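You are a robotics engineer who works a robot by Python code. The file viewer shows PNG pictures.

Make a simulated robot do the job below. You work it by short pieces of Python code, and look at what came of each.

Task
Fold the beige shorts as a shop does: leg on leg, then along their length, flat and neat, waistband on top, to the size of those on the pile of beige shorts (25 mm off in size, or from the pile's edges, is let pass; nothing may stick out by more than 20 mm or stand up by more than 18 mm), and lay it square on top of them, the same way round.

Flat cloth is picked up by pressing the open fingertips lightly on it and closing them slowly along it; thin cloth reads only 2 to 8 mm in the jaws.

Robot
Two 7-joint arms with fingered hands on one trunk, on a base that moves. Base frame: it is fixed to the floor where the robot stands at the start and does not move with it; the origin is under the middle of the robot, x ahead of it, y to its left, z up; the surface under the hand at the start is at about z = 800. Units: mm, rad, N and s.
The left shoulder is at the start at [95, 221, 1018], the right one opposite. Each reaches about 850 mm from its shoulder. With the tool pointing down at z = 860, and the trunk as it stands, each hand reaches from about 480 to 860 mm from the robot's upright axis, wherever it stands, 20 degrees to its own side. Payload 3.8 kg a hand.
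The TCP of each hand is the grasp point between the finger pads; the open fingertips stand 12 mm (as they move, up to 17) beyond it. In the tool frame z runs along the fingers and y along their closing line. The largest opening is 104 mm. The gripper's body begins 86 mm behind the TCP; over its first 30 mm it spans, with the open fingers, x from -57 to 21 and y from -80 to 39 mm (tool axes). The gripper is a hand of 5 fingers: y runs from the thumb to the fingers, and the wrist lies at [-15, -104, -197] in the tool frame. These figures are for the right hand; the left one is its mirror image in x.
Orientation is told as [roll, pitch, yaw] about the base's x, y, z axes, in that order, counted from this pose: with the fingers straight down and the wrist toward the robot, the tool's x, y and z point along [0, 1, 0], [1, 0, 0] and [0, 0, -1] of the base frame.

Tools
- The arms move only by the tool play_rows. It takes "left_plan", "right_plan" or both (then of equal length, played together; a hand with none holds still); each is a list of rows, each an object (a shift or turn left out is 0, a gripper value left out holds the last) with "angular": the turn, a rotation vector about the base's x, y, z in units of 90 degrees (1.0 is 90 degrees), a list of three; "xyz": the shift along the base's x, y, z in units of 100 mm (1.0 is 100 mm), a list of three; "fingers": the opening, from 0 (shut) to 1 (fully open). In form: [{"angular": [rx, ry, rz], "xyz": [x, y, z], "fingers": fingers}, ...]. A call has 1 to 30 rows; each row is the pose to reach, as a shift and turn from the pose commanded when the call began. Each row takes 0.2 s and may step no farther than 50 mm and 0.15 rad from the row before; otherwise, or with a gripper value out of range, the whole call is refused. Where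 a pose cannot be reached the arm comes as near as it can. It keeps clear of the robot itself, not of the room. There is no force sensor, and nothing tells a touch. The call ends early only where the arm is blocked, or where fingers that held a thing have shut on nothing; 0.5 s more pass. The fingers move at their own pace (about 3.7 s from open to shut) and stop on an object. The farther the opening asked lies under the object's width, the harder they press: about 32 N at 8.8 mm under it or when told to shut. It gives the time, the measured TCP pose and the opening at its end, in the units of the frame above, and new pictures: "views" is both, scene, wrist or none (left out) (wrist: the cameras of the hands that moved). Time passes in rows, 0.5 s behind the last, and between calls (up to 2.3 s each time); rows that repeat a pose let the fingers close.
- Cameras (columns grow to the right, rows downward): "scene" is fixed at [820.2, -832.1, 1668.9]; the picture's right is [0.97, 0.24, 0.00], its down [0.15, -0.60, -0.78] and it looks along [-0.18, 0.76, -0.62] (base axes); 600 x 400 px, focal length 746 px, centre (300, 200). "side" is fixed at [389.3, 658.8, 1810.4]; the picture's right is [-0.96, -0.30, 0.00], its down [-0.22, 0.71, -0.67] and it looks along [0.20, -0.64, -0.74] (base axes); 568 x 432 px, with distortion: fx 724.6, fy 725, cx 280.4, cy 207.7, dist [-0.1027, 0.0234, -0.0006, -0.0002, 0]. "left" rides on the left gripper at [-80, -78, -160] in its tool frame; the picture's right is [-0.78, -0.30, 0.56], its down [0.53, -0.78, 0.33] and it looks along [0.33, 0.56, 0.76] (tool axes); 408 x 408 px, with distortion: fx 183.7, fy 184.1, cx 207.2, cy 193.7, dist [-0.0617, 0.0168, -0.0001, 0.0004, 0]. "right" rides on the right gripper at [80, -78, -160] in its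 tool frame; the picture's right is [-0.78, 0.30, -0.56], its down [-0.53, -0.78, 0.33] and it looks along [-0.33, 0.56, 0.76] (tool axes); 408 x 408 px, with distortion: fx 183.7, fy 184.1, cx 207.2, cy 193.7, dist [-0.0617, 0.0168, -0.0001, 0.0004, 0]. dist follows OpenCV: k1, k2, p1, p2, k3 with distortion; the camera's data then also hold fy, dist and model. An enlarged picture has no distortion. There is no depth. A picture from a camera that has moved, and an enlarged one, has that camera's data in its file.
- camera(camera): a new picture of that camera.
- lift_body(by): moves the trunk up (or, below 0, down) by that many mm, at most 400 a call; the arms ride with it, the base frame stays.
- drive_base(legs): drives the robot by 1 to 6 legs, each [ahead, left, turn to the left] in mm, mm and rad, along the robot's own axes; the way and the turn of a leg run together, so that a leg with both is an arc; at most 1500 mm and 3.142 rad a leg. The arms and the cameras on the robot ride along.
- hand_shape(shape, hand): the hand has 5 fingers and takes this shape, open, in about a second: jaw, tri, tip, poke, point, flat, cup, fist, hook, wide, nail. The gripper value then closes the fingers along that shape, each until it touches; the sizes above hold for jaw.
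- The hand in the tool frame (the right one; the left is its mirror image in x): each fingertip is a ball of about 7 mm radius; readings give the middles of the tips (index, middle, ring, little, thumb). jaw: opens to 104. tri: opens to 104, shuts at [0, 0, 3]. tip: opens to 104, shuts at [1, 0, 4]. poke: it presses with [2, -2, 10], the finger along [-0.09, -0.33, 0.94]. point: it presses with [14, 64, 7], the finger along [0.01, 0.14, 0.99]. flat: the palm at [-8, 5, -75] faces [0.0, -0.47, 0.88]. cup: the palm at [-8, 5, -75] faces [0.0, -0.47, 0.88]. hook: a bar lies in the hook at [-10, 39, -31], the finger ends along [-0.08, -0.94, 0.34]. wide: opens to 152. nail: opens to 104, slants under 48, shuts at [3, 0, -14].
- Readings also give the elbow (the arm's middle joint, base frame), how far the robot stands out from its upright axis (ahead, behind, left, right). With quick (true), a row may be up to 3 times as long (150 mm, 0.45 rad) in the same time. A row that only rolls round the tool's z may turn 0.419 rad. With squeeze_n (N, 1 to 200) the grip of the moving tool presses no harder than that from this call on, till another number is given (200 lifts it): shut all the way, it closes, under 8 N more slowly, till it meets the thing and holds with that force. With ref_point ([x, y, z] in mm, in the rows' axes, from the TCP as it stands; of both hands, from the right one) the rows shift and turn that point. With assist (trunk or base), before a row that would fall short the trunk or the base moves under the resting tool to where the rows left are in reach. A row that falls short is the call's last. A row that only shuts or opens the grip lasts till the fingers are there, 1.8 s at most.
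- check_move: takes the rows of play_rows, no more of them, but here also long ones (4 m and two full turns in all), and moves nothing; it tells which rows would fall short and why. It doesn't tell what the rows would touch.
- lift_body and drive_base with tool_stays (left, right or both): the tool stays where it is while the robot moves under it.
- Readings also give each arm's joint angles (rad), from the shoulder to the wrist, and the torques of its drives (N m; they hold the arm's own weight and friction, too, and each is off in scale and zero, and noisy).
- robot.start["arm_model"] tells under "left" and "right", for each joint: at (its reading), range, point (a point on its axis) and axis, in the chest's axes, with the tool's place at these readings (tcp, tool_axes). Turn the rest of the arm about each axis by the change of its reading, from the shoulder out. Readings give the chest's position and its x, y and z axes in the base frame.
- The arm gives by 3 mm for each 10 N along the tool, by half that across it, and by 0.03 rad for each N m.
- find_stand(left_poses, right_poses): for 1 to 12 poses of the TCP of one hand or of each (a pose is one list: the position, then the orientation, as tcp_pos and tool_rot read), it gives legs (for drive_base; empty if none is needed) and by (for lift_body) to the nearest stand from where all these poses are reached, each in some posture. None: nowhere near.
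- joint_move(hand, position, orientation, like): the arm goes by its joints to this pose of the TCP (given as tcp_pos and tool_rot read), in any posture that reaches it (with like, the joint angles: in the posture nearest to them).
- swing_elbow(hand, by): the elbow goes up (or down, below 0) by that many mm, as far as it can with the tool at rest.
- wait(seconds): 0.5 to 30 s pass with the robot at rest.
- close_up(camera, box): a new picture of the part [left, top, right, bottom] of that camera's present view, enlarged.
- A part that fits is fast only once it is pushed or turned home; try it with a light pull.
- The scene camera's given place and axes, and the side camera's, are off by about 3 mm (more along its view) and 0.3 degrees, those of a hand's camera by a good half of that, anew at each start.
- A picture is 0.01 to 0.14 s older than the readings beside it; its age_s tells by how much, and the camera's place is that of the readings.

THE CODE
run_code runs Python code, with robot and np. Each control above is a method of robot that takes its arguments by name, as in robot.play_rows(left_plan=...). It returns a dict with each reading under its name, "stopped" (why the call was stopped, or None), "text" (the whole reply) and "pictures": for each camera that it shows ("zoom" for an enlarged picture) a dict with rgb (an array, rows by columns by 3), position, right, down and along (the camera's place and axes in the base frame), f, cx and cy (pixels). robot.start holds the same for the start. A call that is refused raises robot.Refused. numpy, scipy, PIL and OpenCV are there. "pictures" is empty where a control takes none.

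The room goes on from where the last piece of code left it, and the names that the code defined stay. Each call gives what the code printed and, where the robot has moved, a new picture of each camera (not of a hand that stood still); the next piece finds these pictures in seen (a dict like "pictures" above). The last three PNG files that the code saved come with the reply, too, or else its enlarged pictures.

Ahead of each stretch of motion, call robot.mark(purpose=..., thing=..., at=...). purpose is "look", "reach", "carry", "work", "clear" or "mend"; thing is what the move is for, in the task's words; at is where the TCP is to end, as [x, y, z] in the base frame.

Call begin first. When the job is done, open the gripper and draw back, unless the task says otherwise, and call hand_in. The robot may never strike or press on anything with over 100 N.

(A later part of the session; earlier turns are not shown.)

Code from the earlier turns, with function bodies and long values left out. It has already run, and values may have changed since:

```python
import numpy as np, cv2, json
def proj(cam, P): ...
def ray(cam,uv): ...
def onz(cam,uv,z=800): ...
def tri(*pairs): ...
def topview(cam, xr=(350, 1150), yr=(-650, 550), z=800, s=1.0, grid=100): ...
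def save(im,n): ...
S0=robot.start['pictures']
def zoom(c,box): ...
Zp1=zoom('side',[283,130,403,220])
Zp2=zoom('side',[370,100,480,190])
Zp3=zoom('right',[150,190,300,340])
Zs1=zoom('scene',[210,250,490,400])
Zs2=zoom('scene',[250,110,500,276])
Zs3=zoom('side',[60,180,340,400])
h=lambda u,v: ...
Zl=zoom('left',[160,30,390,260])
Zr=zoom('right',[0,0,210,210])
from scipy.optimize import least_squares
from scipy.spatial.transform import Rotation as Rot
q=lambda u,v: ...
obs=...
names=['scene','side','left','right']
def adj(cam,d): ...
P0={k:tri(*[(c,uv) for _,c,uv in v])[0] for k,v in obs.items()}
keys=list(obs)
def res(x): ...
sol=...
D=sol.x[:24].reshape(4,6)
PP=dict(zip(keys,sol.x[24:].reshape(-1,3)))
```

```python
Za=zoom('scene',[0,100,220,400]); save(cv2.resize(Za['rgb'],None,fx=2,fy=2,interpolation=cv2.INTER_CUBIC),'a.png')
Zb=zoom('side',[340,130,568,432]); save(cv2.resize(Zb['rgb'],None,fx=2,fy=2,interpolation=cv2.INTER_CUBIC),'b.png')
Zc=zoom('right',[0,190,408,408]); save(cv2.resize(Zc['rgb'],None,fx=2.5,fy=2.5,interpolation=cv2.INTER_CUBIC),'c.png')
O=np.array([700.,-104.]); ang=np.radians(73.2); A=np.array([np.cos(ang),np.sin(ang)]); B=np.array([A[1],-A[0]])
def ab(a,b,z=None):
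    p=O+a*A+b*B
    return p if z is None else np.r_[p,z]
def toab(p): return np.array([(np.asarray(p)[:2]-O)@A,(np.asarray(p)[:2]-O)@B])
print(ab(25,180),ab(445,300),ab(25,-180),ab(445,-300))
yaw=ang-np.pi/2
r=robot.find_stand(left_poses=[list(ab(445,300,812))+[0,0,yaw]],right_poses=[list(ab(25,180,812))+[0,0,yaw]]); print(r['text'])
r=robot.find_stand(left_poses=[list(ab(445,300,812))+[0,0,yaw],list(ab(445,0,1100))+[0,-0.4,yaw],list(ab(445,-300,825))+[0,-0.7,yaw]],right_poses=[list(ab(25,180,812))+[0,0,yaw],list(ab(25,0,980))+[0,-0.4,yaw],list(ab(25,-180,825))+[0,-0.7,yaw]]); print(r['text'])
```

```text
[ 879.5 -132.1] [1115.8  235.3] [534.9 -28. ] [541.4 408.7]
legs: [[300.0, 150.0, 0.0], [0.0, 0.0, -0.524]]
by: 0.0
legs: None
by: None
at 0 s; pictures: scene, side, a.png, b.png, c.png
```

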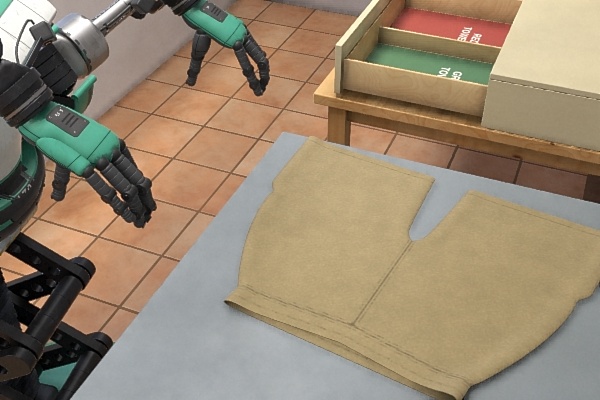

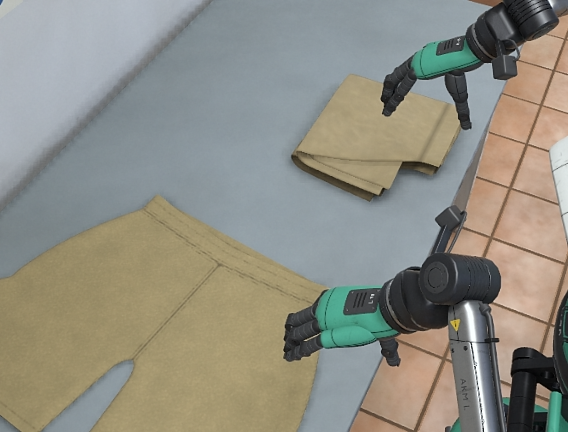

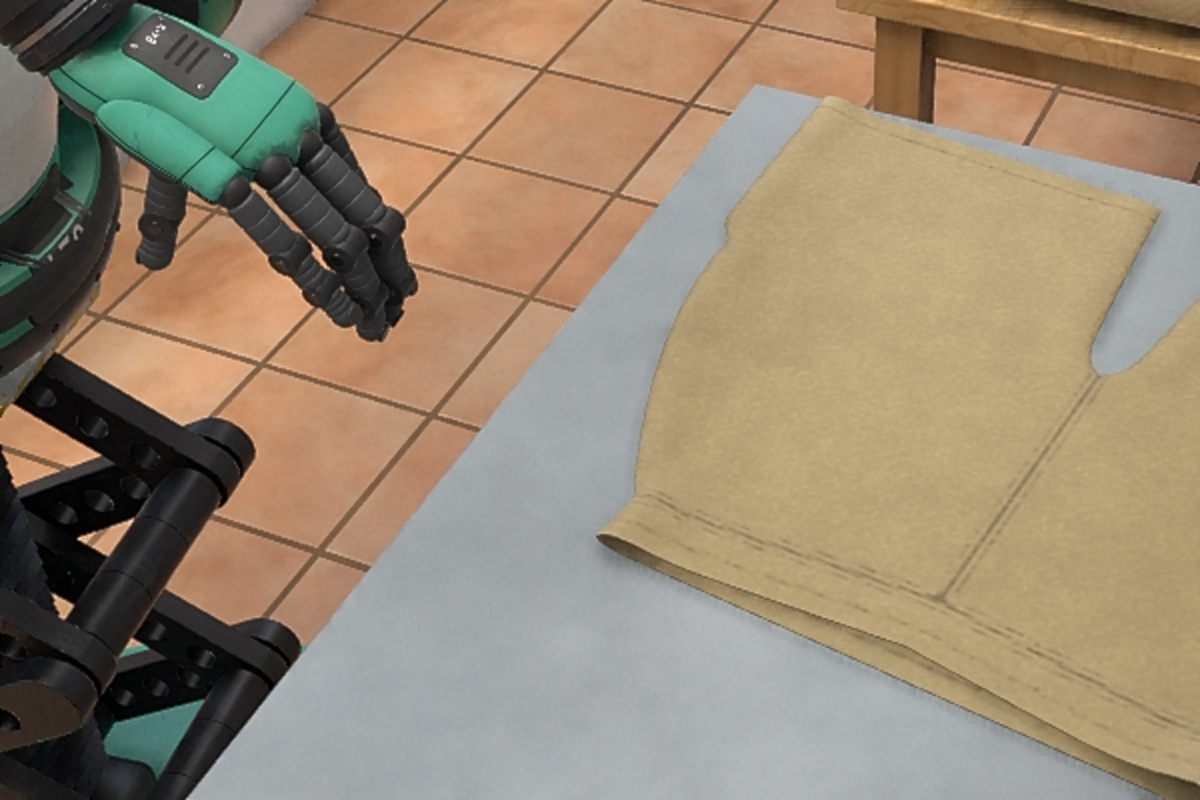

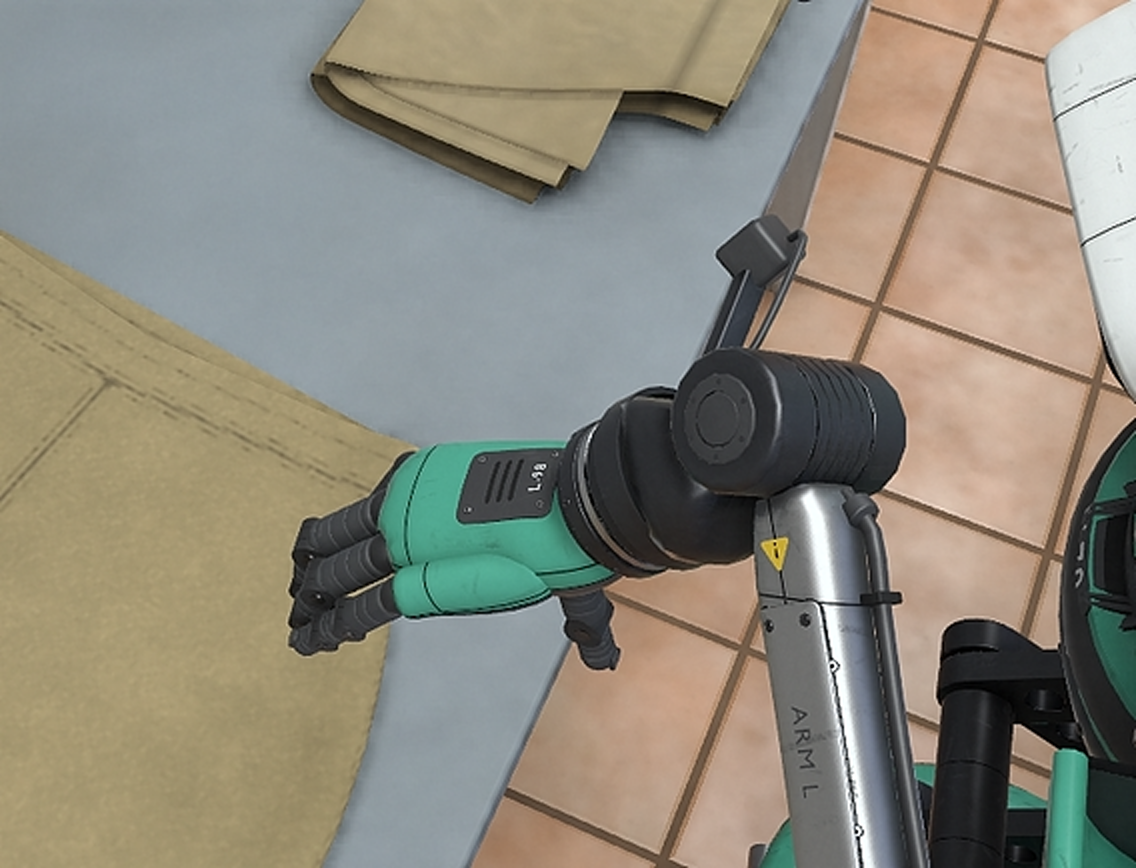

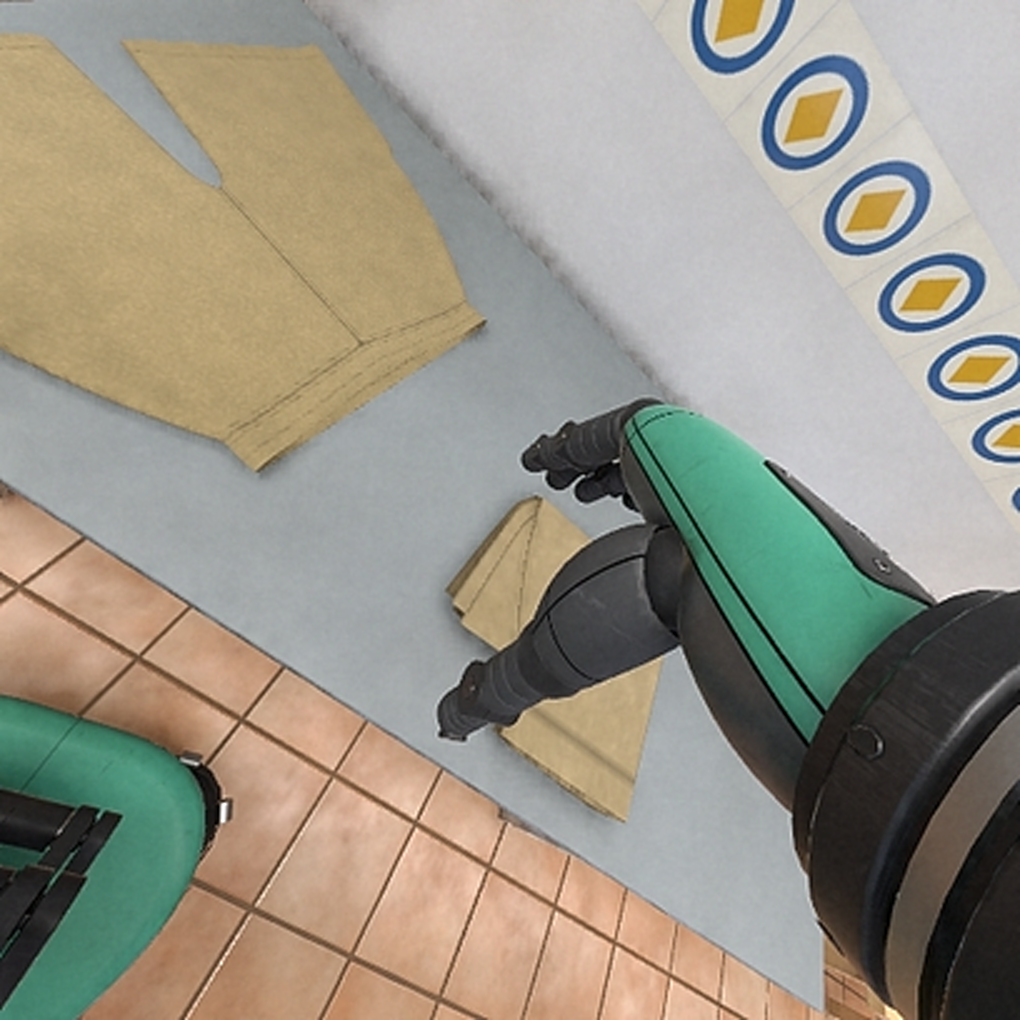

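```python
def cam(name,c): return adj(c,D[names.index(name)])
ZA,ZB,ZC=cam('scene',Za),cam('side',Zb),cam('right',Zc)
print('upper bar ends: right end',onz(ZB,h(985,640),650),onz(ZB,h(985,640),600))
for y in (60,80,100,120):
    o,d=ray(ZA,h(225,440)); p=o+d*(y-o[1])/d[1]; o2,d2=ray(ZB,h(985,640)); p2=o2+d2*(-y-o2[1])/d2[1]; print(y,p,p2)
# trunk front outline
for uv in [(118,200),(110,260),(80,320)]:
    o,d=ray(ZA,h(*uv)); print('trunk',o+d*(60-o[1])/d[1])
for uv in [(1062,620),(1080,500)]:
    o,d=ray(ZB,h(*uv)); print('trunk side',o+d*(0-o[1])/d[1],o+d*(-50-o[1])/d[1])
print('leg foot',onz(ZC,q(500,812),0),onz(ZC,q(500,820),0), 'table right end',onz(ZC,q(822,1008),800),onz(ZC,q(822,930),800))
print('leg side',onz(ZB,h(865,10),790),onz(ZB,h(800,235),0))
print('edge',onz(ZC,q(0,482),800),onz(ZC,q(440,770),800),onz(cam('scene',Zs2),h(160,106),800),onz(ZA,h(188,800),800))
for z in (200,250,300): print('base',z,onz(ZC,q(80,715),z),onz(ZC,q(190,775),z),onz(ZC,q(205,840),z),onz(ZC,q(100,1000),z),onz(ZC,q(228,810),z))
Zd=zoom('left',[190,200,408,408]); save(cv2.resize(Zd['rgb'],None,fx=2.5,fy=2.5,interpolation=cv2.INTER_CUBIC),'c.png')
```

```text
upper bar ends: right end [ 155.3 -125.1  650. ] [ 145.3 -158.9  600. ]
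60 [200.6  60.  719.1] [174.8 -60.  746.5]
80 [186.6  80.  697.7] [168.8 -80.  716.9]
100 [172.7 100.  676.4] [ 162.8 -100.   687.2]
120 [158.8 120.  655.1] [ 156.9 -120.   657.6]
trunk [165.3  60.  919.6]
trunk [147.6  60.  868. ]
trunk [111.9  60.  810.1]
trunk side [161.9   0.  871.5] [144.7 -50.  800.1]
trunk side [181.8   0.  974.7] [166.1 -50.  911.2]
leg foot [ 291.8 -969.5   -0. ] [ 274.9 -976.4    0. ] table right end [  243.4 -1018.2   800. ] [  324.5 -1032.    800. ]
leg side [ 308.8 -549.7  790. ] [  275.8 -1058.9     0. ]
edge [412.6  81.5 800. ] [ 342.5 -344.7  800. ] [478.2 462.5 800. ] [ 359.  -273.9  800. ]
base 200 [234.1   5.2 200. ] [ 202.4 -191.4  200. ] [ 127.4 -268.8  200. ] [ -63.2 -251.2  200. ] [ 172.2 -277.9  200. ]
base 250 [239.4  -0.3 250. ] [ 209.3 -187.6  250. ] [ 137.8 -261.4  250. ] [ -43.8 -244.6  250. ] [ 180.5 -270.   250. ]
base 300 [244.7  -5.8 300. ] [ 216.1 -183.9  300. ] [ 148.1 -254.   300. ] [ -24.5 -238.   300. ] [ 188.7 -262.2  300. ]
at 0 s; pictures: c.png
```

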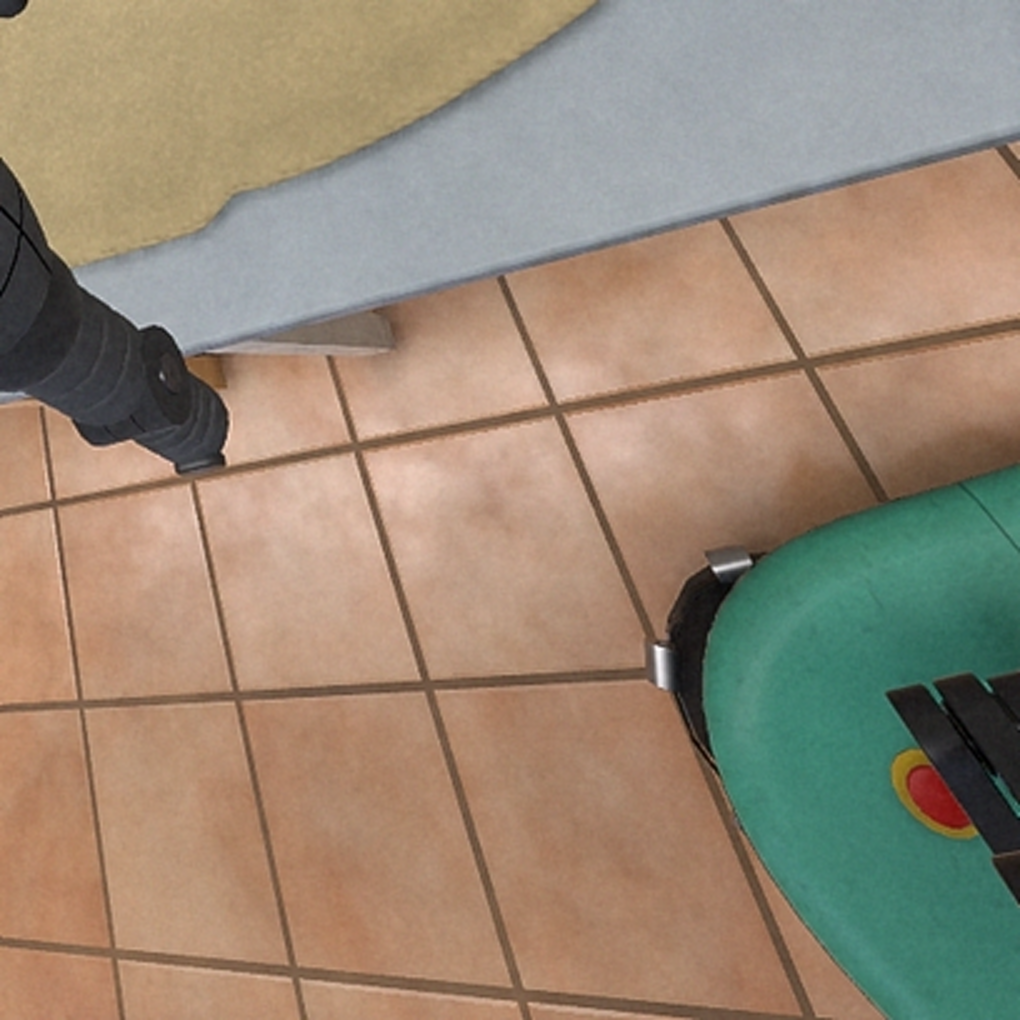

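```python
AM=robot.start['arm_model']
R0=np.array([[0,1,0],[1,0,0],[0,0,-1.]]).T   # columns: tool axes at zero rpy
def rpy2R(rpy): return Rot.from_euler('xyz',rpy).as_matrix()@R0
def R2rpy(R): return Rot.from_matrix(R@R0.T).as_euler('xyz')
def rodr(k,t):
    K=np.array([[0,-k[2],k[1]],[k[2],0,-k[0]],[-k[1],k[0],0]]); return np.eye(3)+np.sin(t)*K+(1-np.cos(t))*K@K
MD={s:dict(at=np.array(m['at']),rng=np.array(m['range']),pt=np.array(m['point']),ax=np.array(m['axis'])/np.linalg.norm(m['axis'],axis=1)[:,None],tcp=np.array(m['tcp']),R=np.array(m['tool_axes']).T) for s,m in AM.items()}
def fk(s,qq):
    m=MD[s];R=np.eye(3);t=np.zeros(3);pts=[];axs=[]
    for i in range(7):
        pts.append(R@m['pt'][i]+t);axs.append(R@m['ax'][i])
        Ri=rodr(m['ax'][i],qq[i]-m['at'][i]); t=t+R@(m['pt'][i]-Ri@m['pt'][i]); R=R@Ri
    return R@m['tcp']+t,R@m['R'],np.array(pts),np.array(axs)
CH_R=np.array(robot.start['chest axes']).T; CH_p=np.array(robot.start['chest position'])
def chest(st):
    x,y,hd,dz=st; Rz=rodr([0,0,1],hd); return Rz@CH_R, np.array([x,y,dz])+Rz@CH_p
def ik(s,p,R,st,q0,it=60,qn=None):
    Rc,pc=chest(st); pl=Rc.T@(np.asarray(p)-pc); Rl=Rc.T@R; m=MD[s]; qq=np.array(q0,float)
    lo,hi=m['rng'][:,0]+0.03,m['rng'][:,1]-0.03; mid=(lo+hi)/2
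    for k in range(it):
        t,Rt,pts,axs=fk(s,qq)
        e=np.r_[pl-t,200*Rot.from_matrix(Rl@Rt.T).as_rotvec()]
        J=np.r_[np.cross(axs,t-pts).T,200*axs.T]
        g=-((qq-mid)/(hi-lo)*2)**5*0.3
        for rep in range(2):
            Ji=J.T@np.linalg.inv(J@J.T+100*np.eye(6))
            dq=Ji@e+((np.eye(7)-Ji@J)@g if k<it-10 else 0)
            bad=((qq<=lo+1e-6)&(dq<0))|((qq>=hi-1e-6)&(dq>0))
            if not bad.any():break
            J=J.copy();J[:,bad]=0;g=g*(~bad)
        dq*=min(1,0.3/(np.abs(dq).max()+1e-9)); qq=np.clip(qq+dq,lo,hi)
    t,Rt,pts,axs=fk(s,qq)
    err=np.linalg.norm(np.r_[pl-t,200*Rot.from_matrix(Rl@Rt.T).as_rotvec()])
    return qq,err,(Rc@pts.T).T+pc
qL0=np.array(robot.start['left_joint angles']);qR0=np.array(robot.start['right_joint angles'])
t,Rt,pts,axs=fk('left',qL0); print(CH_R@t+CH_p,R2rpy(CH_R@Rt),(CH_R@pts.T).T+CH_p)
nrm=np.array([np.cos(np.radians(-9.4)),np.sin(np.radians(-9.4))]); E0=np.array([412.6,81.5])
dedge=lambda p:-(np.asarray(p)[:2]-E0)@nrm
np.set_printoptions(precision=2,suppress=True)
for hd in (-10,-20,-30,-40):
  for y in (50,100,150):
    for d in (185,210):
        x=E0[0]+(-d-(y-E0[1])*nrm[1])/nrm[0]
        st=(x,y,np.radians(hd),0)
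        a=ik('left',ab(445,300,812),rpy2R([0,0,yaw]),st,qL0); b=ik('right',ab(25,180,812),rpy2R([0,0,yaw]),st,qR0)
        print(hd,y,d,round(x),'L',round(a[1],1),a[0][3].round(2),'R',round(b[1],1),b[0][3].round(2))
```

```text
[ 448.7  203.5 1052.6] [-0.  0.  0.] [[  95.5  152.1 1018.1]
 [  95.5  221.1 1018.1]
 [ 125.1  301.5 1036. ]
 [ 213.7  477.9 1097. ]
 [ 268.8  405.3 1156.9]
 [ 344.8  217.5 1250.2]
 [ 377.8  217.8 1206.1]]
-10 50 185 220 L 50.6 0.06 R 37.7 1.64
-10 50 210 195 L 79.3 0.06 R 49.3 1.59
-10 100 185 228 L 41.6 0.06 R 6.3 1.54
-10 100 210 203 L 70.4 0.06 R 26.9 1.5
-10 150 185 236 L 36.6 0.06 R 0.0 1.55
-10 150 210 211 L 65.4 0.06 R 0.0 1.42
-20 50 185 220 L 16.2 0.06 R 97.6 1.75
-20 50 210 195 L 43.3 0.06 R 224.0 1.67
-20 100 185 228 L 2.8 0.19 R 70.7 1.68
-20 100 210 203 L 32.3 0.06 R 86.6 1.64
-20 150 185 236 L 0.0 0.38 R 47.0 1.59
-20 150 210 211 L 25.2 0.06 R 62.5 1.56
-30 50 185 220 L 0.0 0.54 R 171.7 1.86
-30 50 210 195 L 16.9 0.08 R 192.2 1.83
-30 100 185 228 L 0.0 0.74 R 136.7 1.79
-30 100 210 203 L 1.7 0.19 R 157.4 1.76
-30 150 185 236 L 0.0 0.84 R 111.7 1.72
-30 150 210 211 L 0.0 0.49 R 129.6 1.69
-40 50 185 220 L 0.0 0.76 R 262.6 1.98
-40 50 210 195 L 0.0 0.26 R 285.9 1.96
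-40 100 185 228 L 0.0 0.93 R 225.3 1.91
-40 100 210 203 L 0.0 0.65 R 249.4 1.89
-40 150 185 236 L 0.0 1.03 R 192.5 1.84
-40 150 210 211 L 0.0 0.8 R 225.1 1.82
at 0 s; pictures: none, as the robot has not moved
```

```python
def stand(hd,y,d,dz=0):
    x=E0[0]+(-d-(y-E0[1])*nrm[1])/nrm[0]; return (x,y,np.radians(hd),dz)
st=stand(-30,150,200)
rng=np.random.default_rng(0)
for s,p in (('left',ab(445,300,812)),('right',ab(25,180,812))):
    out=[]
    for i in range(25):
        m=MD[s]; q0=rng.uniform(m['rng'][:,0],m['rng'][:,1])
        a=ik(s,p,rpy2R([0,0,yaw]),st,q0); out.append(a)
    out.sort(key=lambda a:a[1])
    for a in out[:14]: print(s,round(a[1],1),a[0],a[2][3].round(0))
print(ik('right',ab(25,180,812),rpy2R([0,0,yaw]),st,qR0))
def rel_check(st,pl=None,Rl=None,pr=None,Rr=None,cur=None):
    cur=cur or robot.start
    x0,y0,h0=cur['robot x, y, heading']
    Rz=rodr([0,0,1],h0-st[2]); kw={}
    for s,p,R in (('left',pl,Rl),('right',pr,Rr)):
        if p is None: continue
        p2=Rz@(np.asarray(p)-[st[0],st[1],st[3]])+[x0,y0,0]; R2=Rz@R
        kw[s+'_plan']=[dict(xyz=list((p2-cur[s+'_tcp_pos'])/100),angular=list(Rot.from_matrix(R2@rpy2R(cur[s+'_tool_rot']).T).as_rotvec()/(np.pi/2)))]
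    return robot.check_move(**kw)['text']
print(rel_check(st,ab(445,300,812),rpy2R([0,0,yaw]),ab(25,180,812),rpy2R([0,0,yaw])))
```

```text
left 0.0 [ 1.78  0.16  1.37  0.66 -0.97 -1.09 -0.66] [697. 217. 998.]
left 0.0 [1.92 0.16 1.74 0.66 1.81 0.98 2.43] [ 698.  217. 1027.]
left 0.0 [1.93 0.16 1.76 0.66 1.79 0.97 2.43] [ 698.  217. 1029.]
left 0.0 [ 1.77  0.16  1.34  0.66 -0.94 -1.1  -0.65] [697. 218. 995.]
left 0.0 [1.99 0.17 1.91 0.66 1.63 0.92 2.42] [ 698.  220. 1040.]
left 0.0 [ 1.53  0.72 -0.59  0.66  0.84 -1.13 -0.05] [699. 338. 963.]
left 0.0 [ 1.76  0.84 -1.3   0.66  1.36 -0.97  0.04] [ 700.  358. 1000.]
left 0.0 [1.93 0.16 1.75 0.66 1.8  0.98 2.43] [ 698.  217. 1028.]
left 0.0 [-0.89  2.54  0.2   0.66 -0.27  0.64  2.91] [ 701.  315. 1080.]
left 0.0 [-1.04  2.35  0.92  0.66  2.06 -0.76  0.  ] [ 701.  350. 1049.]
left 0.0 [-1.04  2.35  0.92  0.66  2.06 -0.76  0.  ] [ 701.  350. 1049.]
left 0.0 [-0.89  2.54  0.2   0.66 -0.27  0.64  2.91] [ 701.  315. 1080.]
left 0.0 [ 1.46  0.58 -0.12  0.66 -2.68  1.21  2.97] [698. 311. 946.]
left 5.9 [ 2.13  0.69 -2.54  0.55 -0.66  0.74  2.97] [ 704.  327. 1055.]
right 0.0 [ 1.61 -0.05 -1.08  0.92  0.67 -1.25  0.64] [ 460. -195.  955.]
right 0.0 [ 1.77  0.   -1.4   0.92  0.96 -1.14  0.75] [ 460. -210.  992.]
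right 0.0 [ 1.76 -0.   -1.37  0.92  0.94 -1.15  0.74] [ 460. -209.  989.]
right 0.0 [ 1.65 -0.03 -1.17  0.92  0.75 -1.22  0.67] [ 460. -200.  965.]
right 0.0 [ 1.77  0.   -1.39  0.92  0.95 -1.14  0.75] [ 460. -209.  991.]
right 0.0 [ 1.79  0.   -1.44  0.92  1.   -1.13  0.76] [ 460. -210.  997.]
right 0.0 [ 1.94  0.   -1.73  0.92 -1.88  1.   -2.32] [ 461. -210. 1033.]
right 69.0 [ 1.83 -0.37 -0.14  0.06 -2.83  1.01  2.97] [ 483. -131. 1035.]
right 69.0 [ 1.83 -0.37 -0.14  0.06 -2.83  1.01  2.97] [ 483. -131. 1035.]
right 69.0 [ 1.83 -0.37 -0.14  0.06 -2.83  1.01  2.97] [ 483. -131. 1035.]
right 102.3 [ 1.87 -0.37  1.24  0.06  1.75  1.07 -2.89] [ 478. -161. 1025.]
right 106.8 [ 1.83 -0.37  0.14  0.06 -2.83  1.02  2.97] [ 482. -138. 1034.]
right 109.4 [ 1.83 -0.37  0.16  0.06 -2.83  1.02  2.97] [ 482. -139. 1034.]
right 114.0 [ 1.22 -0.37 -0.13  1.14  2.83  1.41  2.97] [ 449. -110.  876.]
(array([-1.12,  2.54,  1.41,  1.7 ,  0.92, -0.79,  1.17]), np.float64(132.192380399171), array([[ 227.89,  -29.48, 1018.13],
       [ 193.39,  -89.24, 1018.13],
       [ 230.1 , -168.12, 1028.43],
       [ 342.83, -339.88, 1050.07],
       [ 447.38, -309.66, 1043.58],
       [ 636.21, -192.81, 1022.91],
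       [ 680.96, -196.75,  991.25]]))
right hand would fall short: row 1 (row 1: joint 2 at its end (1 is at the shoulder); short by 212.0 mm and 0.105 rad; another posture of the arm reaches the last pose; with assist the robot looks for a place from which the rows are in reach)
left fingertips at the last pose, as now bent (base frame): [[790.0, 529.0, 809.0], [787.0, 546.0, 808.0], [784.0, 563.0, 812.0], [778.0, 577.0, 831.0], [675.0, 509.0, 810.0]]
right fingertips at the last pose, as now bent (base frame): [[766.0, 105.0, 809.0], [771.0, 88.0, 808.0], [775.0, 72.0, 812.0], [776.0, 57.0, 831.0], [653.0, 72.0, 810.0]]
at 0 s; pictures: scene, side
```

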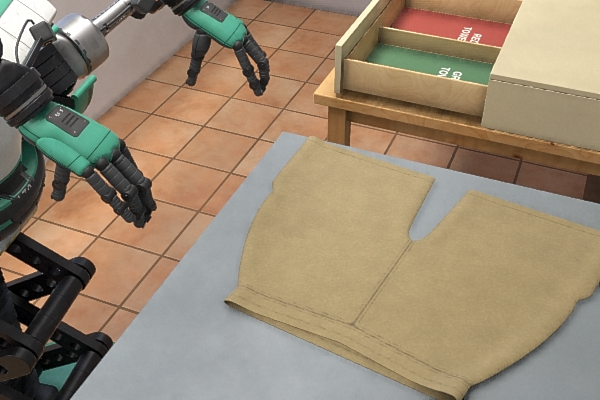

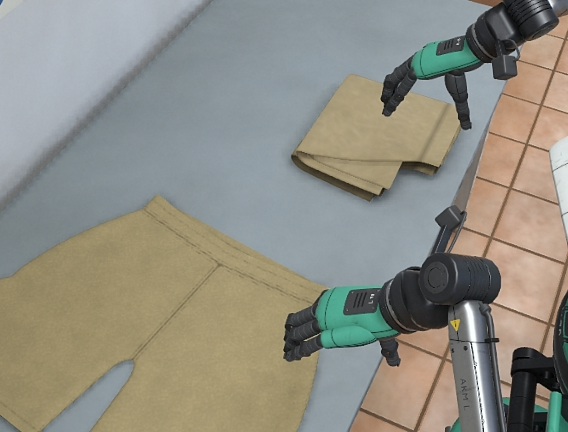

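```python
Ze=zoom('left',[30,95,190,310]); save(cv2.resize(Ze['rgb'],None,fx=2.5,fy=2.5,interpolation=cv2.INTER_CUBIC),'a.png')
Zf=zoom('scene',[300,0,600,200]); save(cv2.resize(Zf['rgb'],None,fx=2,fy=2,interpolation=cv2.INTER_CUBIC),'b.png')
def jpath(s,qa,qb,st,n=11):
    Rc,pc=chest(st);out=[]
    for t in np.linspace(0,1,n):
        p,R,pts,_=fk(s,qa+(qb-qa)*t); out.append((Rc@p+pc,Rc@pts[3]+pc,R2rpy(Rc@R)))
    a,b=out[0][0],out[-1][0];u=(b-a)/np.linalg.norm(b-a)
    for p,e,r in out: 
        tt=np.clip((p-a)@u,0,np.linalg.norm(b-a)); print(p.round(0),'dev',round(np.linalg.norm(p-a-tt*u)),'elbow',e.round(0),r)
st0=(0,0,0,0); S1=stand(-29,140,215); print(S1)
qn=np.array([1.7,0.6,-1.2,1.5,1.0,-1.3,0.8])
a=ik('right',[560,-150,980],rpy2R([0,0,0.1]),st0,qn);print(a[:2]); jpath('right',qR0,a[0],st0)
a=ik('right',ab(50,180,900),rpy2R([0,0,yaw]),S1,qn);print(a[:2]); jpath('right',qR0,a[0],S1)
```

```text
(np.float64(204.35833334459073), 140, np.float64(-0.5061454830783556), 0)
(array([ 2.1 ,  0.92, -1.36,  1.95,  1.33, -1.5 ,  0.92]), np.float64(2.2650586425535453e-13))
[ 424. -192. 1105.] dev 0 elbow [ 112. -445. 1207.] [ 0.   -0.   -0.01]
[ 435. -253. 1112.] dev 62 elbow [  89. -470. 1174.] [ 0.1  -0.04 -0.14]
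[ 443. -301. 1104.] dev 110 elbow [  78. -489. 1136.] [ 0.21 -0.04 -0.24]
[ 454. -331. 1086.] dev 143 elbow [  81. -503. 1097.] [ 0.3  -0.02 -0.29]
[ 469. -340. 1061.] dev 158 elbow [  96. -511. 1062.] [ 0.38  0.01 -0.3 ]
[ 488. -330. 1037.] dev 155 elbow [ 122. -513. 1034.] [ 0.42  0.04 -0.26]
[ 508. -302. 1017.] dev 135 elbow [ 156. -508. 1016.] [ 0.42  0.06 -0.2 ]
[ 527. -264. 1002.] dev 103 elbow [ 193. -498. 1011.] [ 0.39  0.06 -0.12]
[ 541. -221.  992.] dev 65 elbow [ 230. -482. 1019.] [ 0.3   0.05 -0.04]
[ 552. -181.  984.] dev 28 elbow [ 263. -461. 1039.] [0.17 0.03 0.04]
[ 560. -150.  980.] dev 0 elbow [ 288. -436. 1069.] [-0.   0.   0.1]
(array([ 1.94, -0.18, -1.35,  0.64,  1.07, -1.22,  0.64]), np.float64(5.277509778869827e-13))
[ 482. -234. 1105.] dev 0 elbow [  86. -303. 1207.] [ 0.   -0.   -0.51]
[ 471. -335. 1141.] dev 107 elbow [  54. -331. 1147.] [ 0.29 -0.08 -0.7 ]
[ 460. -427. 1129.] dev 196 elbow [  48. -354. 1079.] [ 0.55 -0.06 -0.85]
[ 473. -492. 1078.] dev 260 elbow [  71. -372. 1014.] [ 0.75  0.03 -0.92]
[ 522. -515. 1008.] dev 301 elbow [ 119. -381.  962.] [ 0.88  0.15 -0.9 ]
[ 601. -491.  943.] dev 310 elbow [ 185. -380.  930.] [ 0.93  0.24 -0.81]
[ 690. -426.  896.] dev 276 elbow [ 260. -365.  920.] [ 0.91  0.3  -0.69]
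[ 768. -336.  871.] dev 210 elbow [ 334. -335.  933.] [ 0.79  0.31 -0.56]
[ 824. -242.  862.] dev 134 elbow [ 397. -291.  963.] [ 0.59  0.26 -0.46]
[ 861. -164.  870.] dev 64 elbow [ 442. -233. 1003.] [ 0.32  0.16 -0.38]
[ 887. -108.  900.] dev 0 elbow [ 466. -165. 1043.] [-0.    0.   -0.29]
at 0 s; pictures: a.png, b.png
```

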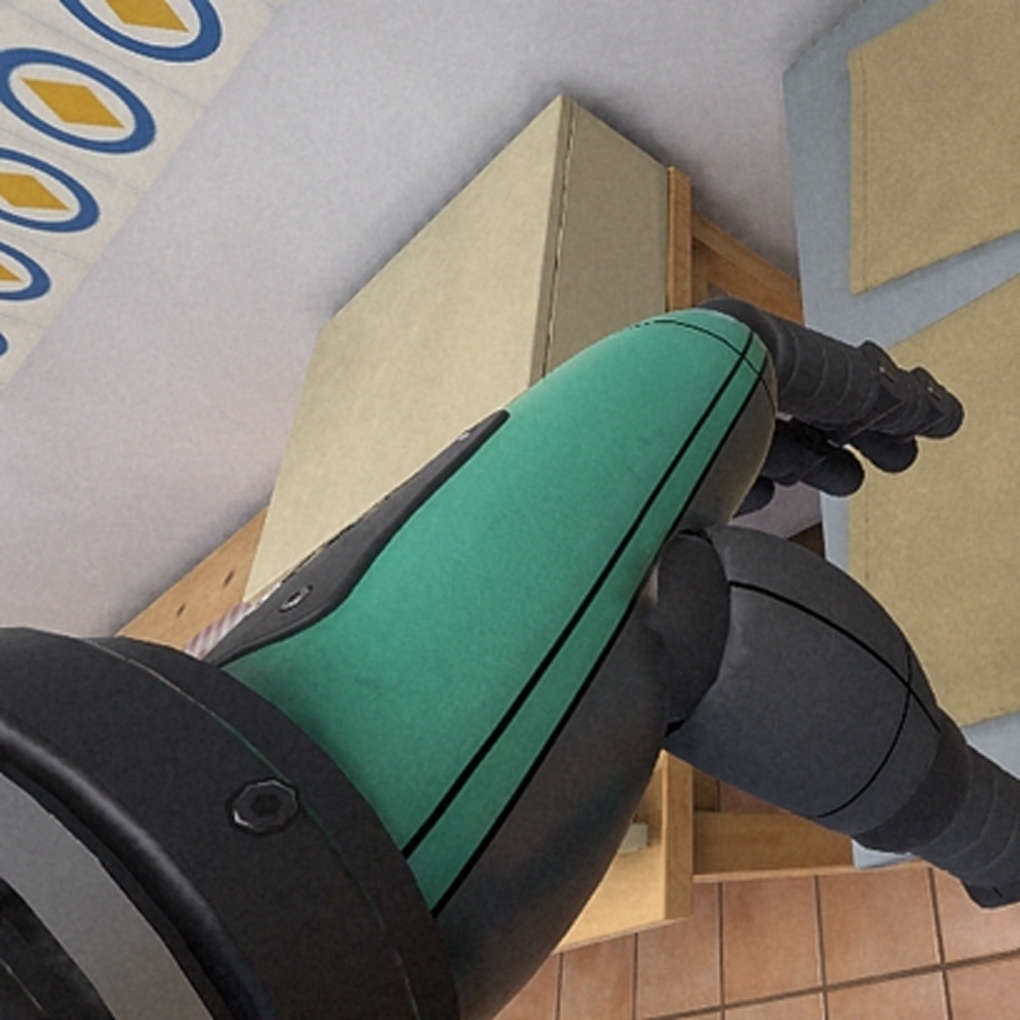

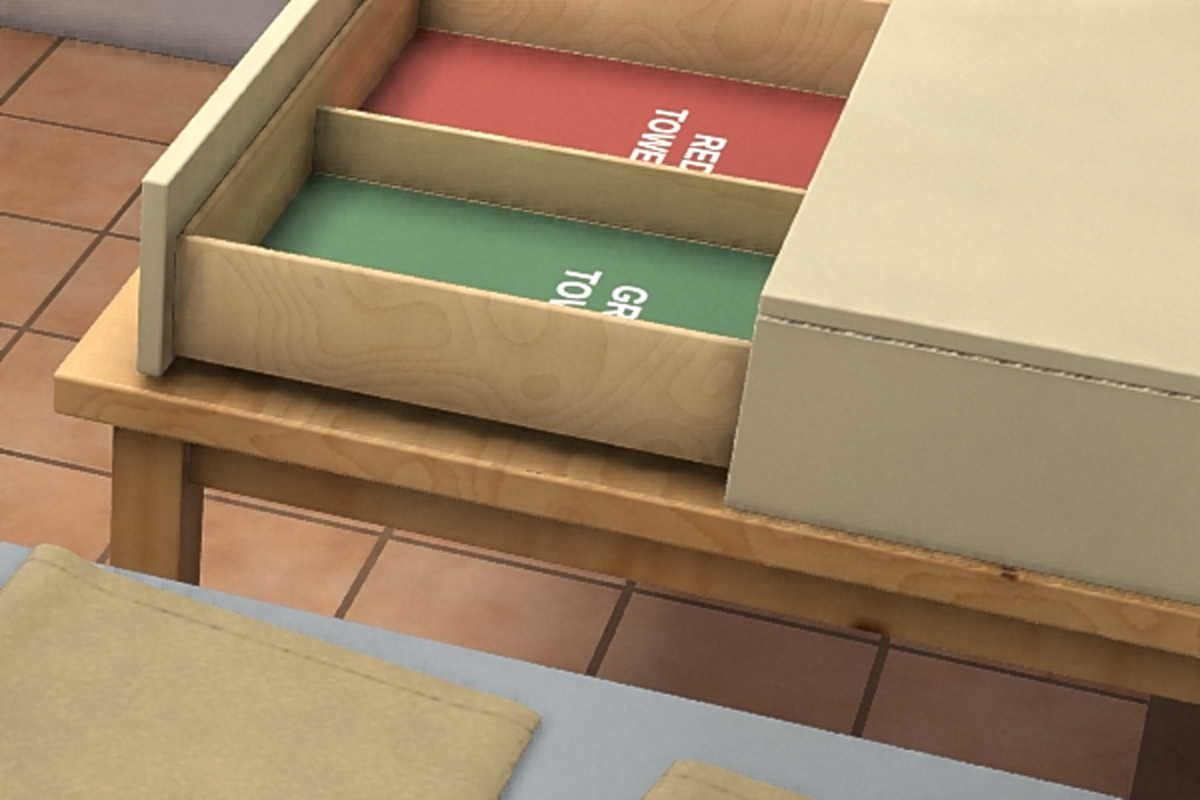

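```python
print('wood corner',tri((cam('scene',Zf),h(55,375)),(cam('left',Ze),q(692,918))))
def Rtool(yaw,pitch=0,roll=0):  # pitch>0: fingers lean forward (toward the finger side)
    return rodr([0,0,1],yaw)@rodr([0,1,0],-pitch)@rodr([1,0,0],roll)@R0
print(Rtool(0,0.5)[:,2])
qnL=np.array([2.0,0.9,-1.3,1.9,1.3,-1.4,0.9]); qnR=qnL.copy()
def rep(tag,st,pl,Rl,pr,Rr):
    a=ik('left',pl,Rl,st,qnL); b=ik('right',pr,Rr,st,qnR)
    print(tag,np.round([st[0],st[1],np.degrees(st[2]),st[3]]),'d',round(dedge(st)),'| L',round(a[1]),a[0],a[2][3].round(0),'| R',round(b[1]),b[0],b[2][3].round(0))
print('end of fold 1')
for st in [stand(-9,140,330),stand(-9,140,400),stand(0,120,330),stand(10,100,330),stand(20,50,330),stand(-9,140,300,150),stand(10,100,300,150)]:
    for pt in (0,0.5):
        rep(pt,st,ab(435,-290,825),Rtool(yaw,pt),ab(50,-180,825),Rtool(yaw,pt))
print('grip 2')
for st in [stand(0,120,330),stand(10,100,330),stand(20,50,330),stand(35,-50,330),stand(50,-150,300),stand(10,100,300,150),stand(35,-50,300,150)]:
    rep('',st,ab(289,-260,820),Rtool(ang),ab(289,-45,820),Rtool(ang))
print('place')
for st in [stand(-9,-400,250),stand(-9,-400,200),stand(-9,-400,330),stand(-9,-400,250,150)]:
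    for pt in (0,-0.6):
        rep(pt,st,[660,-370,850],Rtool(-0.15,pt),[628,-585,850],Rtool(-0.15,pt))
    rep('high',st,[370,-325,1130],Rtool(-0.15,0),[338,-540,1130],Rtool(-0.15,0))
```

```text
wood corner (array([502.17, 629.02, 792.01]), [9.991909267350174, 9.991909267350193])
[ 0.48  0.   -0.88]
end of fold 1
0 [ 88. 140.  -9.   0.] d 330 | L 2 [ 1.5   1.95 -1.23  2.48  1.34 -0.88  0.54] [ 189.  633. 1057.] | R 0 [ 2.    0.75 -1.67  2.3   0.99 -1.58  1.7 ] [ 350. -305. 1043.]
0.5 [ 88. 140.  -9.   0.] d 330 | L 35 [ 1.51  2.19 -1.63  2.48  0.47 -0.05  1.03] [ 121.  616. 1069.] | R 1 [ 1.36  0.69 -1.44  2.48 -0.02 -1.91  1.52] [ 332. -288.  900.]
0 [ 17. 140.  -9.   0.] d 400 | L 0 [ 1.45  1.7  -1.16  2.25  1.3  -0.95  0.53] [ 186.  634. 1034.] | R 0 [ 1.93  0.66 -1.61  2.04  0.96 -1.52  1.54] [ 298. -286. 1029.]
0.5 [ 17. 140.  -9.   0.] d 400 | L 0 [ 1.43  1.97 -1.47  2.45  0.2  -0.36  1.38] [ 113.  632. 1058.] | R 0 [ 1.42  0.65 -1.4   2.26  0.06 -1.74  1.5 ] [ 276. -281.  913.]
0 [ 84. 120.   0.   0.] d 330 | L 0 [ 1.46  1.66 -1.15  2.37  1.29 -0.97  0.52] [ 186.  634. 1029.] | R 0 [ 2.    0.9  -1.68  2.4   0.99 -1.65  1.78] [ 383. -312. 1041.]
0.5 [ 84. 120.   0.   0.] d 330 | L 13 [ 1.42  1.94 -1.46  2.48  0.32 -0.24  1.21] [ 112.  624. 1056.] | R 20 [ 1.92  0.67 -1.89  2.48  0.39 -1.98  2.02] [ 426. -261. 1019.]
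0 [ 81. 100.  10.   0.] d 330 | L 0 [ 1.51  1.33 -1.17  2.21  1.27 -1.06  0.45] [180. 624. 995.] | R 5 [ 1.99  1.08 -1.66  2.48  1.01 -1.73  1.83] [ 417. -312. 1034.]
0.5 [ 81. 100.  10.   0.] d 330 | L 0 [ 1.25  1.64 -1.22  2.41  0.47 -0.37  1.02] [  97.  625. 1023.] | R 34 [ 2.29  0.55 -2.21  2.48  0.78 -1.98  2.42] [ 479. -189. 1108.]
0 [73. 50. 20.  0.] d 330 | L 0 [ 1.56  1.07 -1.19  1.96  1.32 -1.09  0.24] [154. 573. 977.] | R 11 [ 2.04  1.11 -1.71  2.48  1.07 -1.81  1.96] [ 468. -307. 1040.]
0.5 [73. 50. 20.  0.] d 330 | L 0 [ 1.31  1.36 -1.19  2.17  0.98 -0.38  0.44] [ 68. 581. 979.] | R 32 [ 2.41  0.48 -2.31  2.48  0.99 -1.97  2.62] [ 505. -151. 1138.]
0 [118. 140.  -9. 150.] d 300 | L 0 [ 0.97  1.85 -1.35  2.44  0.45 -0.55  1.15] [ 265.  633. 1213.] | R 0 [ 1.27  0.76 -1.51  2.27  0.36 -1.61  1.62] [ 338. -302. 1037.]
0.5 [118. 140.  -9. 150.] d 300 | L 0 [ 0.8   1.84 -1.61  2.4  -1.12 -0.77  2.38] [ 268.  633. 1210.] | R 0 [ 0.27  0.56 -0.97  2.29 -0.8  -1.37  1.24] [ 164. -226.  907.]
0 [112. 100.  10. 150.] d 300 | L 0 [ 1.11  1.34 -1.24  2.19  0.84 -0.76  0.58] [ 191.  621. 1111.] | R 0 [ 1.11  1.05 -1.42  2.45  0.32 -1.7   1.82] [ 410. -315. 1054.]
0.5 [112. 100.  10. 150.] d 300 | L 0 [ 0.75  1.49 -1.2   2.22 -0.75 -0.38  1.93] [ 148.  624. 1126.] | R 0 [-0.14  0.48 -0.65  2.39 -1.01 -1.38  1.27] [ 173. -234.  916.]
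grip 2
 [ 84. 120.   0.   0.] d 330 | L 0 [ 2.37  0.48 -2.04  2.09  1.61 -1.78  2.75] [ 425.  453. 1135.] | R 0 [ 1.67  0.16 -1.17  0.99  1.52 -1.19 -0.56] [ 469. -120.  969.]
 [ 81. 100.  10.   0.] d 330 | L 0 [ 2.33  0.31 -1.99  1.95  1.58 -1.74  2.63] [ 384.  441. 1134.] | R 0 [ 1.62  0.43 -1.15  1.22  1.49 -1.18 -0.42] [ 497. -150.  960.]
 [73. 50. 20.  0.] d 330 | L 0 [ 2.26  0.23 -1.94  1.83  1.46 -1.72  2.44] [ 330.  422. 1118.] | R 0 [ 1.6   0.59 -1.14  1.31  1.47 -1.15 -0.31] [ 522. -172.  960.]
 [ 56. -50.  35.   0.] d 330 | L 0 [ 2.11  0.12 -1.82  1.56  1.25 -1.67  2.08] [ 239.  356. 1080.] | R 0 [ 1.59  0.75 -1.12  1.3   1.42 -1.12 -0.2 ] [ 550. -193.  966.]
 [  70. -150.   50.    0.] d 300 | L 0 [ 1.96 -0.04 -1.68  1.27  1.04 -1.59  1.72] [ 180.  261. 1040.] | R 0 [ 1.57  0.94 -1.12  1.36  1.38 -1.08 -0.04] [ 591. -216.  973.]
 [112. 100.  10. 150.] d 300 | L 0 [ 1.77  0.35 -1.93  1.94  1.09 -1.85  2.76] [ 431.  456. 1129.] | R 0 [ 1.34  0.45 -1.18  1.26  1.35 -0.96 -0.47] [ 500. -159. 1038.]
 [ 87. -50.  35. 150.] d 300 | L 0 [ 1.62  0.19 -1.73  1.59  0.76 -1.72  2.13] [ 253.  369. 1090.] | R 0 [ 1.32  0.73 -1.15  1.32  1.29 -0.86 -0.19] [ 561. -202. 1054.]
place
0 [  79. -400.   -9.    0.] d 250 | L 0 [ 1.85  0.86 -1.45  2.03  1.   -1.41  1.19] [ 450.  -30. 1015.] | R 0 [ 1.87  0.79 -1.48  1.99  1.   -1.42  1.22] [ 334. -853. 1019.]
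-0.6 [  79. -400.   -9.    0.] d 250 | L 0 [ 2.01  0.59 -1.6   1.43  1.64 -1.59  0.84] [ 484. -101. 1051.] | R 0 [ 2.01  0.52 -1.61  1.39  1.64 -1.59  0.86] [ 383. -794. 1052.]
high [  79. -400.   -9.    0.] d 250 | L 0 [ 2.74  0.87 -1.09  2.22  2.11 -1.98  1.51] [ 364.  -12. 1186.] | R 0 [ 2.72  0.78 -1.07  2.2   2.09 -1.97  1.55] [ 248. -841. 1195.]
0 [ 130. -400.   -9.    0.] d 200 | L 0 [ 1.89  0.91 -1.49  2.21  1.01 -1.47  1.32] [ 492.  -18. 1023.] | R 0 [ 1.89  0.89 -1.5   2.19  1.01 -1.46  1.31] [ 362. -871. 1024.]
-0.6 [ 130. -400.   -9.    0.] d 200 | L 0 [ 2.03  0.69 -1.61  1.67  1.66 -1.59  0.99] [ 523.  -74. 1054.] | R 0 [ 2.03  0.66 -1.61  1.65  1.66 -1.59  0.98] [ 408. -826. 1055.]
high [ 130. -400.   -9.    0.] d 200 | L 0 [ 2.87  0.84 -1.06  2.24  2.28 -1.98  1.62] [ 395.  -16. 1205.] | R 0 [ 2.84  0.81 -1.04  2.24  2.26 -1.98  1.63] [ 272. -843. 1207.]
0 [  -2. -400.   -9.    0.] d 330 | L 0 [ 1.8   0.73 -1.39  1.69  1.   -1.33  0.99] [ 388.  -62. 1005.] | R 0 [ 1.83  0.61 -1.42  1.64  0.98 -1.35  1.05] [ 290. -814. 1009.]
-0.6 [  -2. -400.   -9.    0.] d 330 | L 0 [ 1.95  0.35 -1.54  0.89  1.57 -1.62  0.55] [ 419. -171. 1041.] | R 0 [ 1.95  0.21 -1.52  0.79  1.55 -1.63  0.57] [ 341. -710. 1040.]
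high [  -2. -400.   -9.    0.] d 330 | L 0 [ 2.63  0.9  -1.19  2.13  1.88 -1.92  1.3 ] [ 300.  -10. 1165.] | R 0 [ 2.65  0.75 -1.23  2.08  1.87 -1.89  1.39] [ 189. -834. 1188.]
0 [  79. -400.   -9.  150.] d 250 | L 0 [ 1.37  0.82 -1.36  1.95  0.6  -1.28  1.21] [ 432.  -36. 1067.] | R 0 [ 1.39  0.75 -1.38  1.92  0.59 -1.3   1.23] [ 318. -842. 1065.]
-0.6 [  79. -400.   -9.  150.] d 250 | L 0 [ 1.66  0.57 -1.53  1.39  1.37 -1.43  0.83] [ 481. -105. 1112.] | R 0 [ 1.66  0.51 -1.53  1.35  1.37 -1.43  0.85] [ 382. -789. 1112.]
high [  79. -400.   -9.  150.] d 250 | L 45 [ 2.59  0.85 -1.28  2.48  2.01 -1.81  1.68] [ 393.  -22. 1315.] | R 37 [ 2.49  0.74 -1.2   2.48  1.95 -1.85  1.77] [ 294. -837. 1312.]
at 0 s; pictures: none, as the robot has not moved
```

```python
from scipy.spatial.transform import Slerp
from scipy.interpolate import PchipInterpolator, CubicSpline
CMD={}; last=robot.start
def sync(r,sides=('left','right')):
    global last; last=r
    for s in sides: CMD[s]=(np.array(r[s+'_tcp_pos'],float),rpy2R(r[s+'_tool_rot']))
def brief(r):
    print('t',r['time'],'stopped',r['stopped'],'base',r['robot x, y, heading'],'chest',r['chest position'],'out',r['stands out'])
    for s in('left','right'):
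        print(s,r[s+'_tcp_pos'],r[s+'_tool_rot'],'w',r[s+'_gripper_width'],'cmd-meas',(CMD[s][0]-r[s+'_tcp_pos']).round(1),'q',r[s+'_joint angles'],'elb',r[s+'_elbow'])
        print('   tips',r[s+'_fingertips'],'tq',r[s+'_joint torques'])
def mkrows(s,poses):
    p0,Rc=CMD[s]; rows=[]
    for P in poses:
        row=dict(xyz=[float(v) for v in (np.asarray(P[0])-p0)/100],angular=[float(v) for v in Rot.from_matrix(P[1]@Rc.T).as_rotvec()/(np.pi/2)])
        if len(P)>2 and P[2] is not None: row['fingers']=float(P[2])
        rows.append(row)
    return rows
def play(L=None,R=None,check=False,**kw):
    global last
    a={}
    if L: a['left_plan']=mkrows('left',L)
    if R: a['right_plan']=mkrows('right',R)
    if check: 
        t=robot.check_move(**a)['text']; print(t); return t
    r=robot.play_rows(**a,**kw); last=r
    if L: CMD['left']=(np.array(L[-1][0],float),L[-1][1])
    if R: CMD['right']=(np.array(R[-1][0],float),R[-1][1])
    if r['stopped']: print('STOPPED',r['text'])
    brief(r); return r
def path(s,wps,n,f=None,ease=True):
    # wps: list of (p,R); smooth curve from the commanded pose through them
    W=[CMD[s]]+list(wps); P=np.array([w[0] for w in W],float); Rs=Rot.from_matrix(np.array([w[1] for w in W]))
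    dl=np.linalg.norm(np.diff(P,axis=0),axis=1)+150*(Rs[1:]*Rs[:-1].inv()).magnitude()+1e-6
    u=np.r_[0,np.cumsum(dl)];u/=u[-1]
    t=np.arange(1,n+1)/n
    if ease: t=0.35*t+0.65*(0.5-0.5*np.cos(np.pi*t))
    t=np.clip(t,0,1)
    pp=PchipInterpolator(u,P)(t); rv=(Rs*Rs[0].inv()).as_rotvec(); rr=(Rot.from_rotvec(PchipInterpolator(u,rv)(t))*Rs[0]).as_matrix()
    return [(pp[i],rr[i],f) for i in range(n)]
def leg_to(x,y,hd):
    x0,y0,h0=last['robot x, y, heading']; th=hd-h0
    d=rodr([0,0,1],-h0-th/2)[:2,:2]@np.array([x-x0,y-y0]); k=1 if abs(th)<1e-6 else (th/2)/np.sin(th/2)
    return [float(d[0]*k),float(d[1]*k),float(th)]
sync(robot.start)
robot.mark(purpose='reach',thing='beige shorts, far leg at the waistband',at=[880,-110,812])
r=robot.joint_move(hand='right',position=[560,-150,980],orientation=[0,0,0.1],like=[2.1,0.92,-1.36,1.95,1.33,-1.5,0.92]); sync(r); brief(r)
lg=leg_to(S1[0]-4,S1[1],S1[2]); print(lg)
r=robot.drive_base(legs=[lg]); sync(r); brief(r)
```

```text
t 3.6 stopped None base [0.1, 0.8, 0.0] chest [57.9, 0.1, 1029.5] out [640.0, 320.0, 550.0, 510.0]
left [448.6, 203.1, 1052.3] [0.0, 0.006, 0.01] w 103.7 cmd-meas [0. 0. 0.] q [2.419, 1.162, -1.344, 2.18, 1.613, -1.709, 1.025] elb [214.0, 478.1, 1097.0]
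   tips [[-5.6, 58.0, 3.8], [11.0, 58.9, 3.1], [27.6, 60.3, -0.4], [42.5, 57.2, -19.6], [0.7, -58.5, 2.3]] tq [9.19, -4.57, 5.1, -3.65, -0.65, 0.37, 0.05]
right [560.5, -149.7, 979.5] [0.002, 0.003, 0.096] w 103.7 cmd-meas [0. 0. 0.] q [2.053, 0.911, -1.293, 1.946, 1.307, -1.532, 0.918] elb [293.1, -435.0, 1060.9]
   tips [[6.1, 57.6, 2.0], [-11.1, 58.9, 4.4], [-28.2, 58.8, -0.3], [-42.3, 56.6, -19.1], [0.2, -59.4, 2.1]] tq [13.34, -0.22, 7.47, -1.33, -0.49, 0.54, 0.07]
[160.73700570800347, 186.89543340264973, -0.5061454830783556]
t 6.0 stopped None base [201.0, 141.7, -0.503] chest [250.8, 112.6, 1029.4] out [640.0, 380.0, 550.0, 510.0]
left [691.2, 99.9, 1051.5] [0.0, 0.005, -0.498] w 103.7 cmd-meas [0. 0. 0.] q [2.419, 1.162, -1.346, 2.18, 1.613, -1.709, 1.025] elb [618.8, 454.2, 1097.0]
   tips [[-5.6, 58.0, 3.8], [11.0, 58.9, 3.1], [27.6, 60.3, -0.4], [42.5, 57.2, -19.6], [0.7, -58.5, 2.3]] tq [9.11, -4.0, 5.15, -3.74, -0.56, 0.33, 0.05]
right [616.7, -262.9, 978.8] [0.003, 0.005, -0.412] w 103.7 cmd-meas [0. 0. 0.] q [2.051, 0.913, -1.292, 1.948, 1.307, -1.531, 0.918] elb [244.1, -382.0, 1060.0]
   tips [[6.1, 57.6, 2.0], [-11.1, 58.9, 4.4], [-28.2, 58.8, -0.3], [-42.3, 56.6, -19.1], [0.2, -59.4, 2.1]] tq [14.51, -0.78, 7.38, -1.75, -0.45, 0.37, 0.0]
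at 6 s; pictures: scene, right, left, side
```

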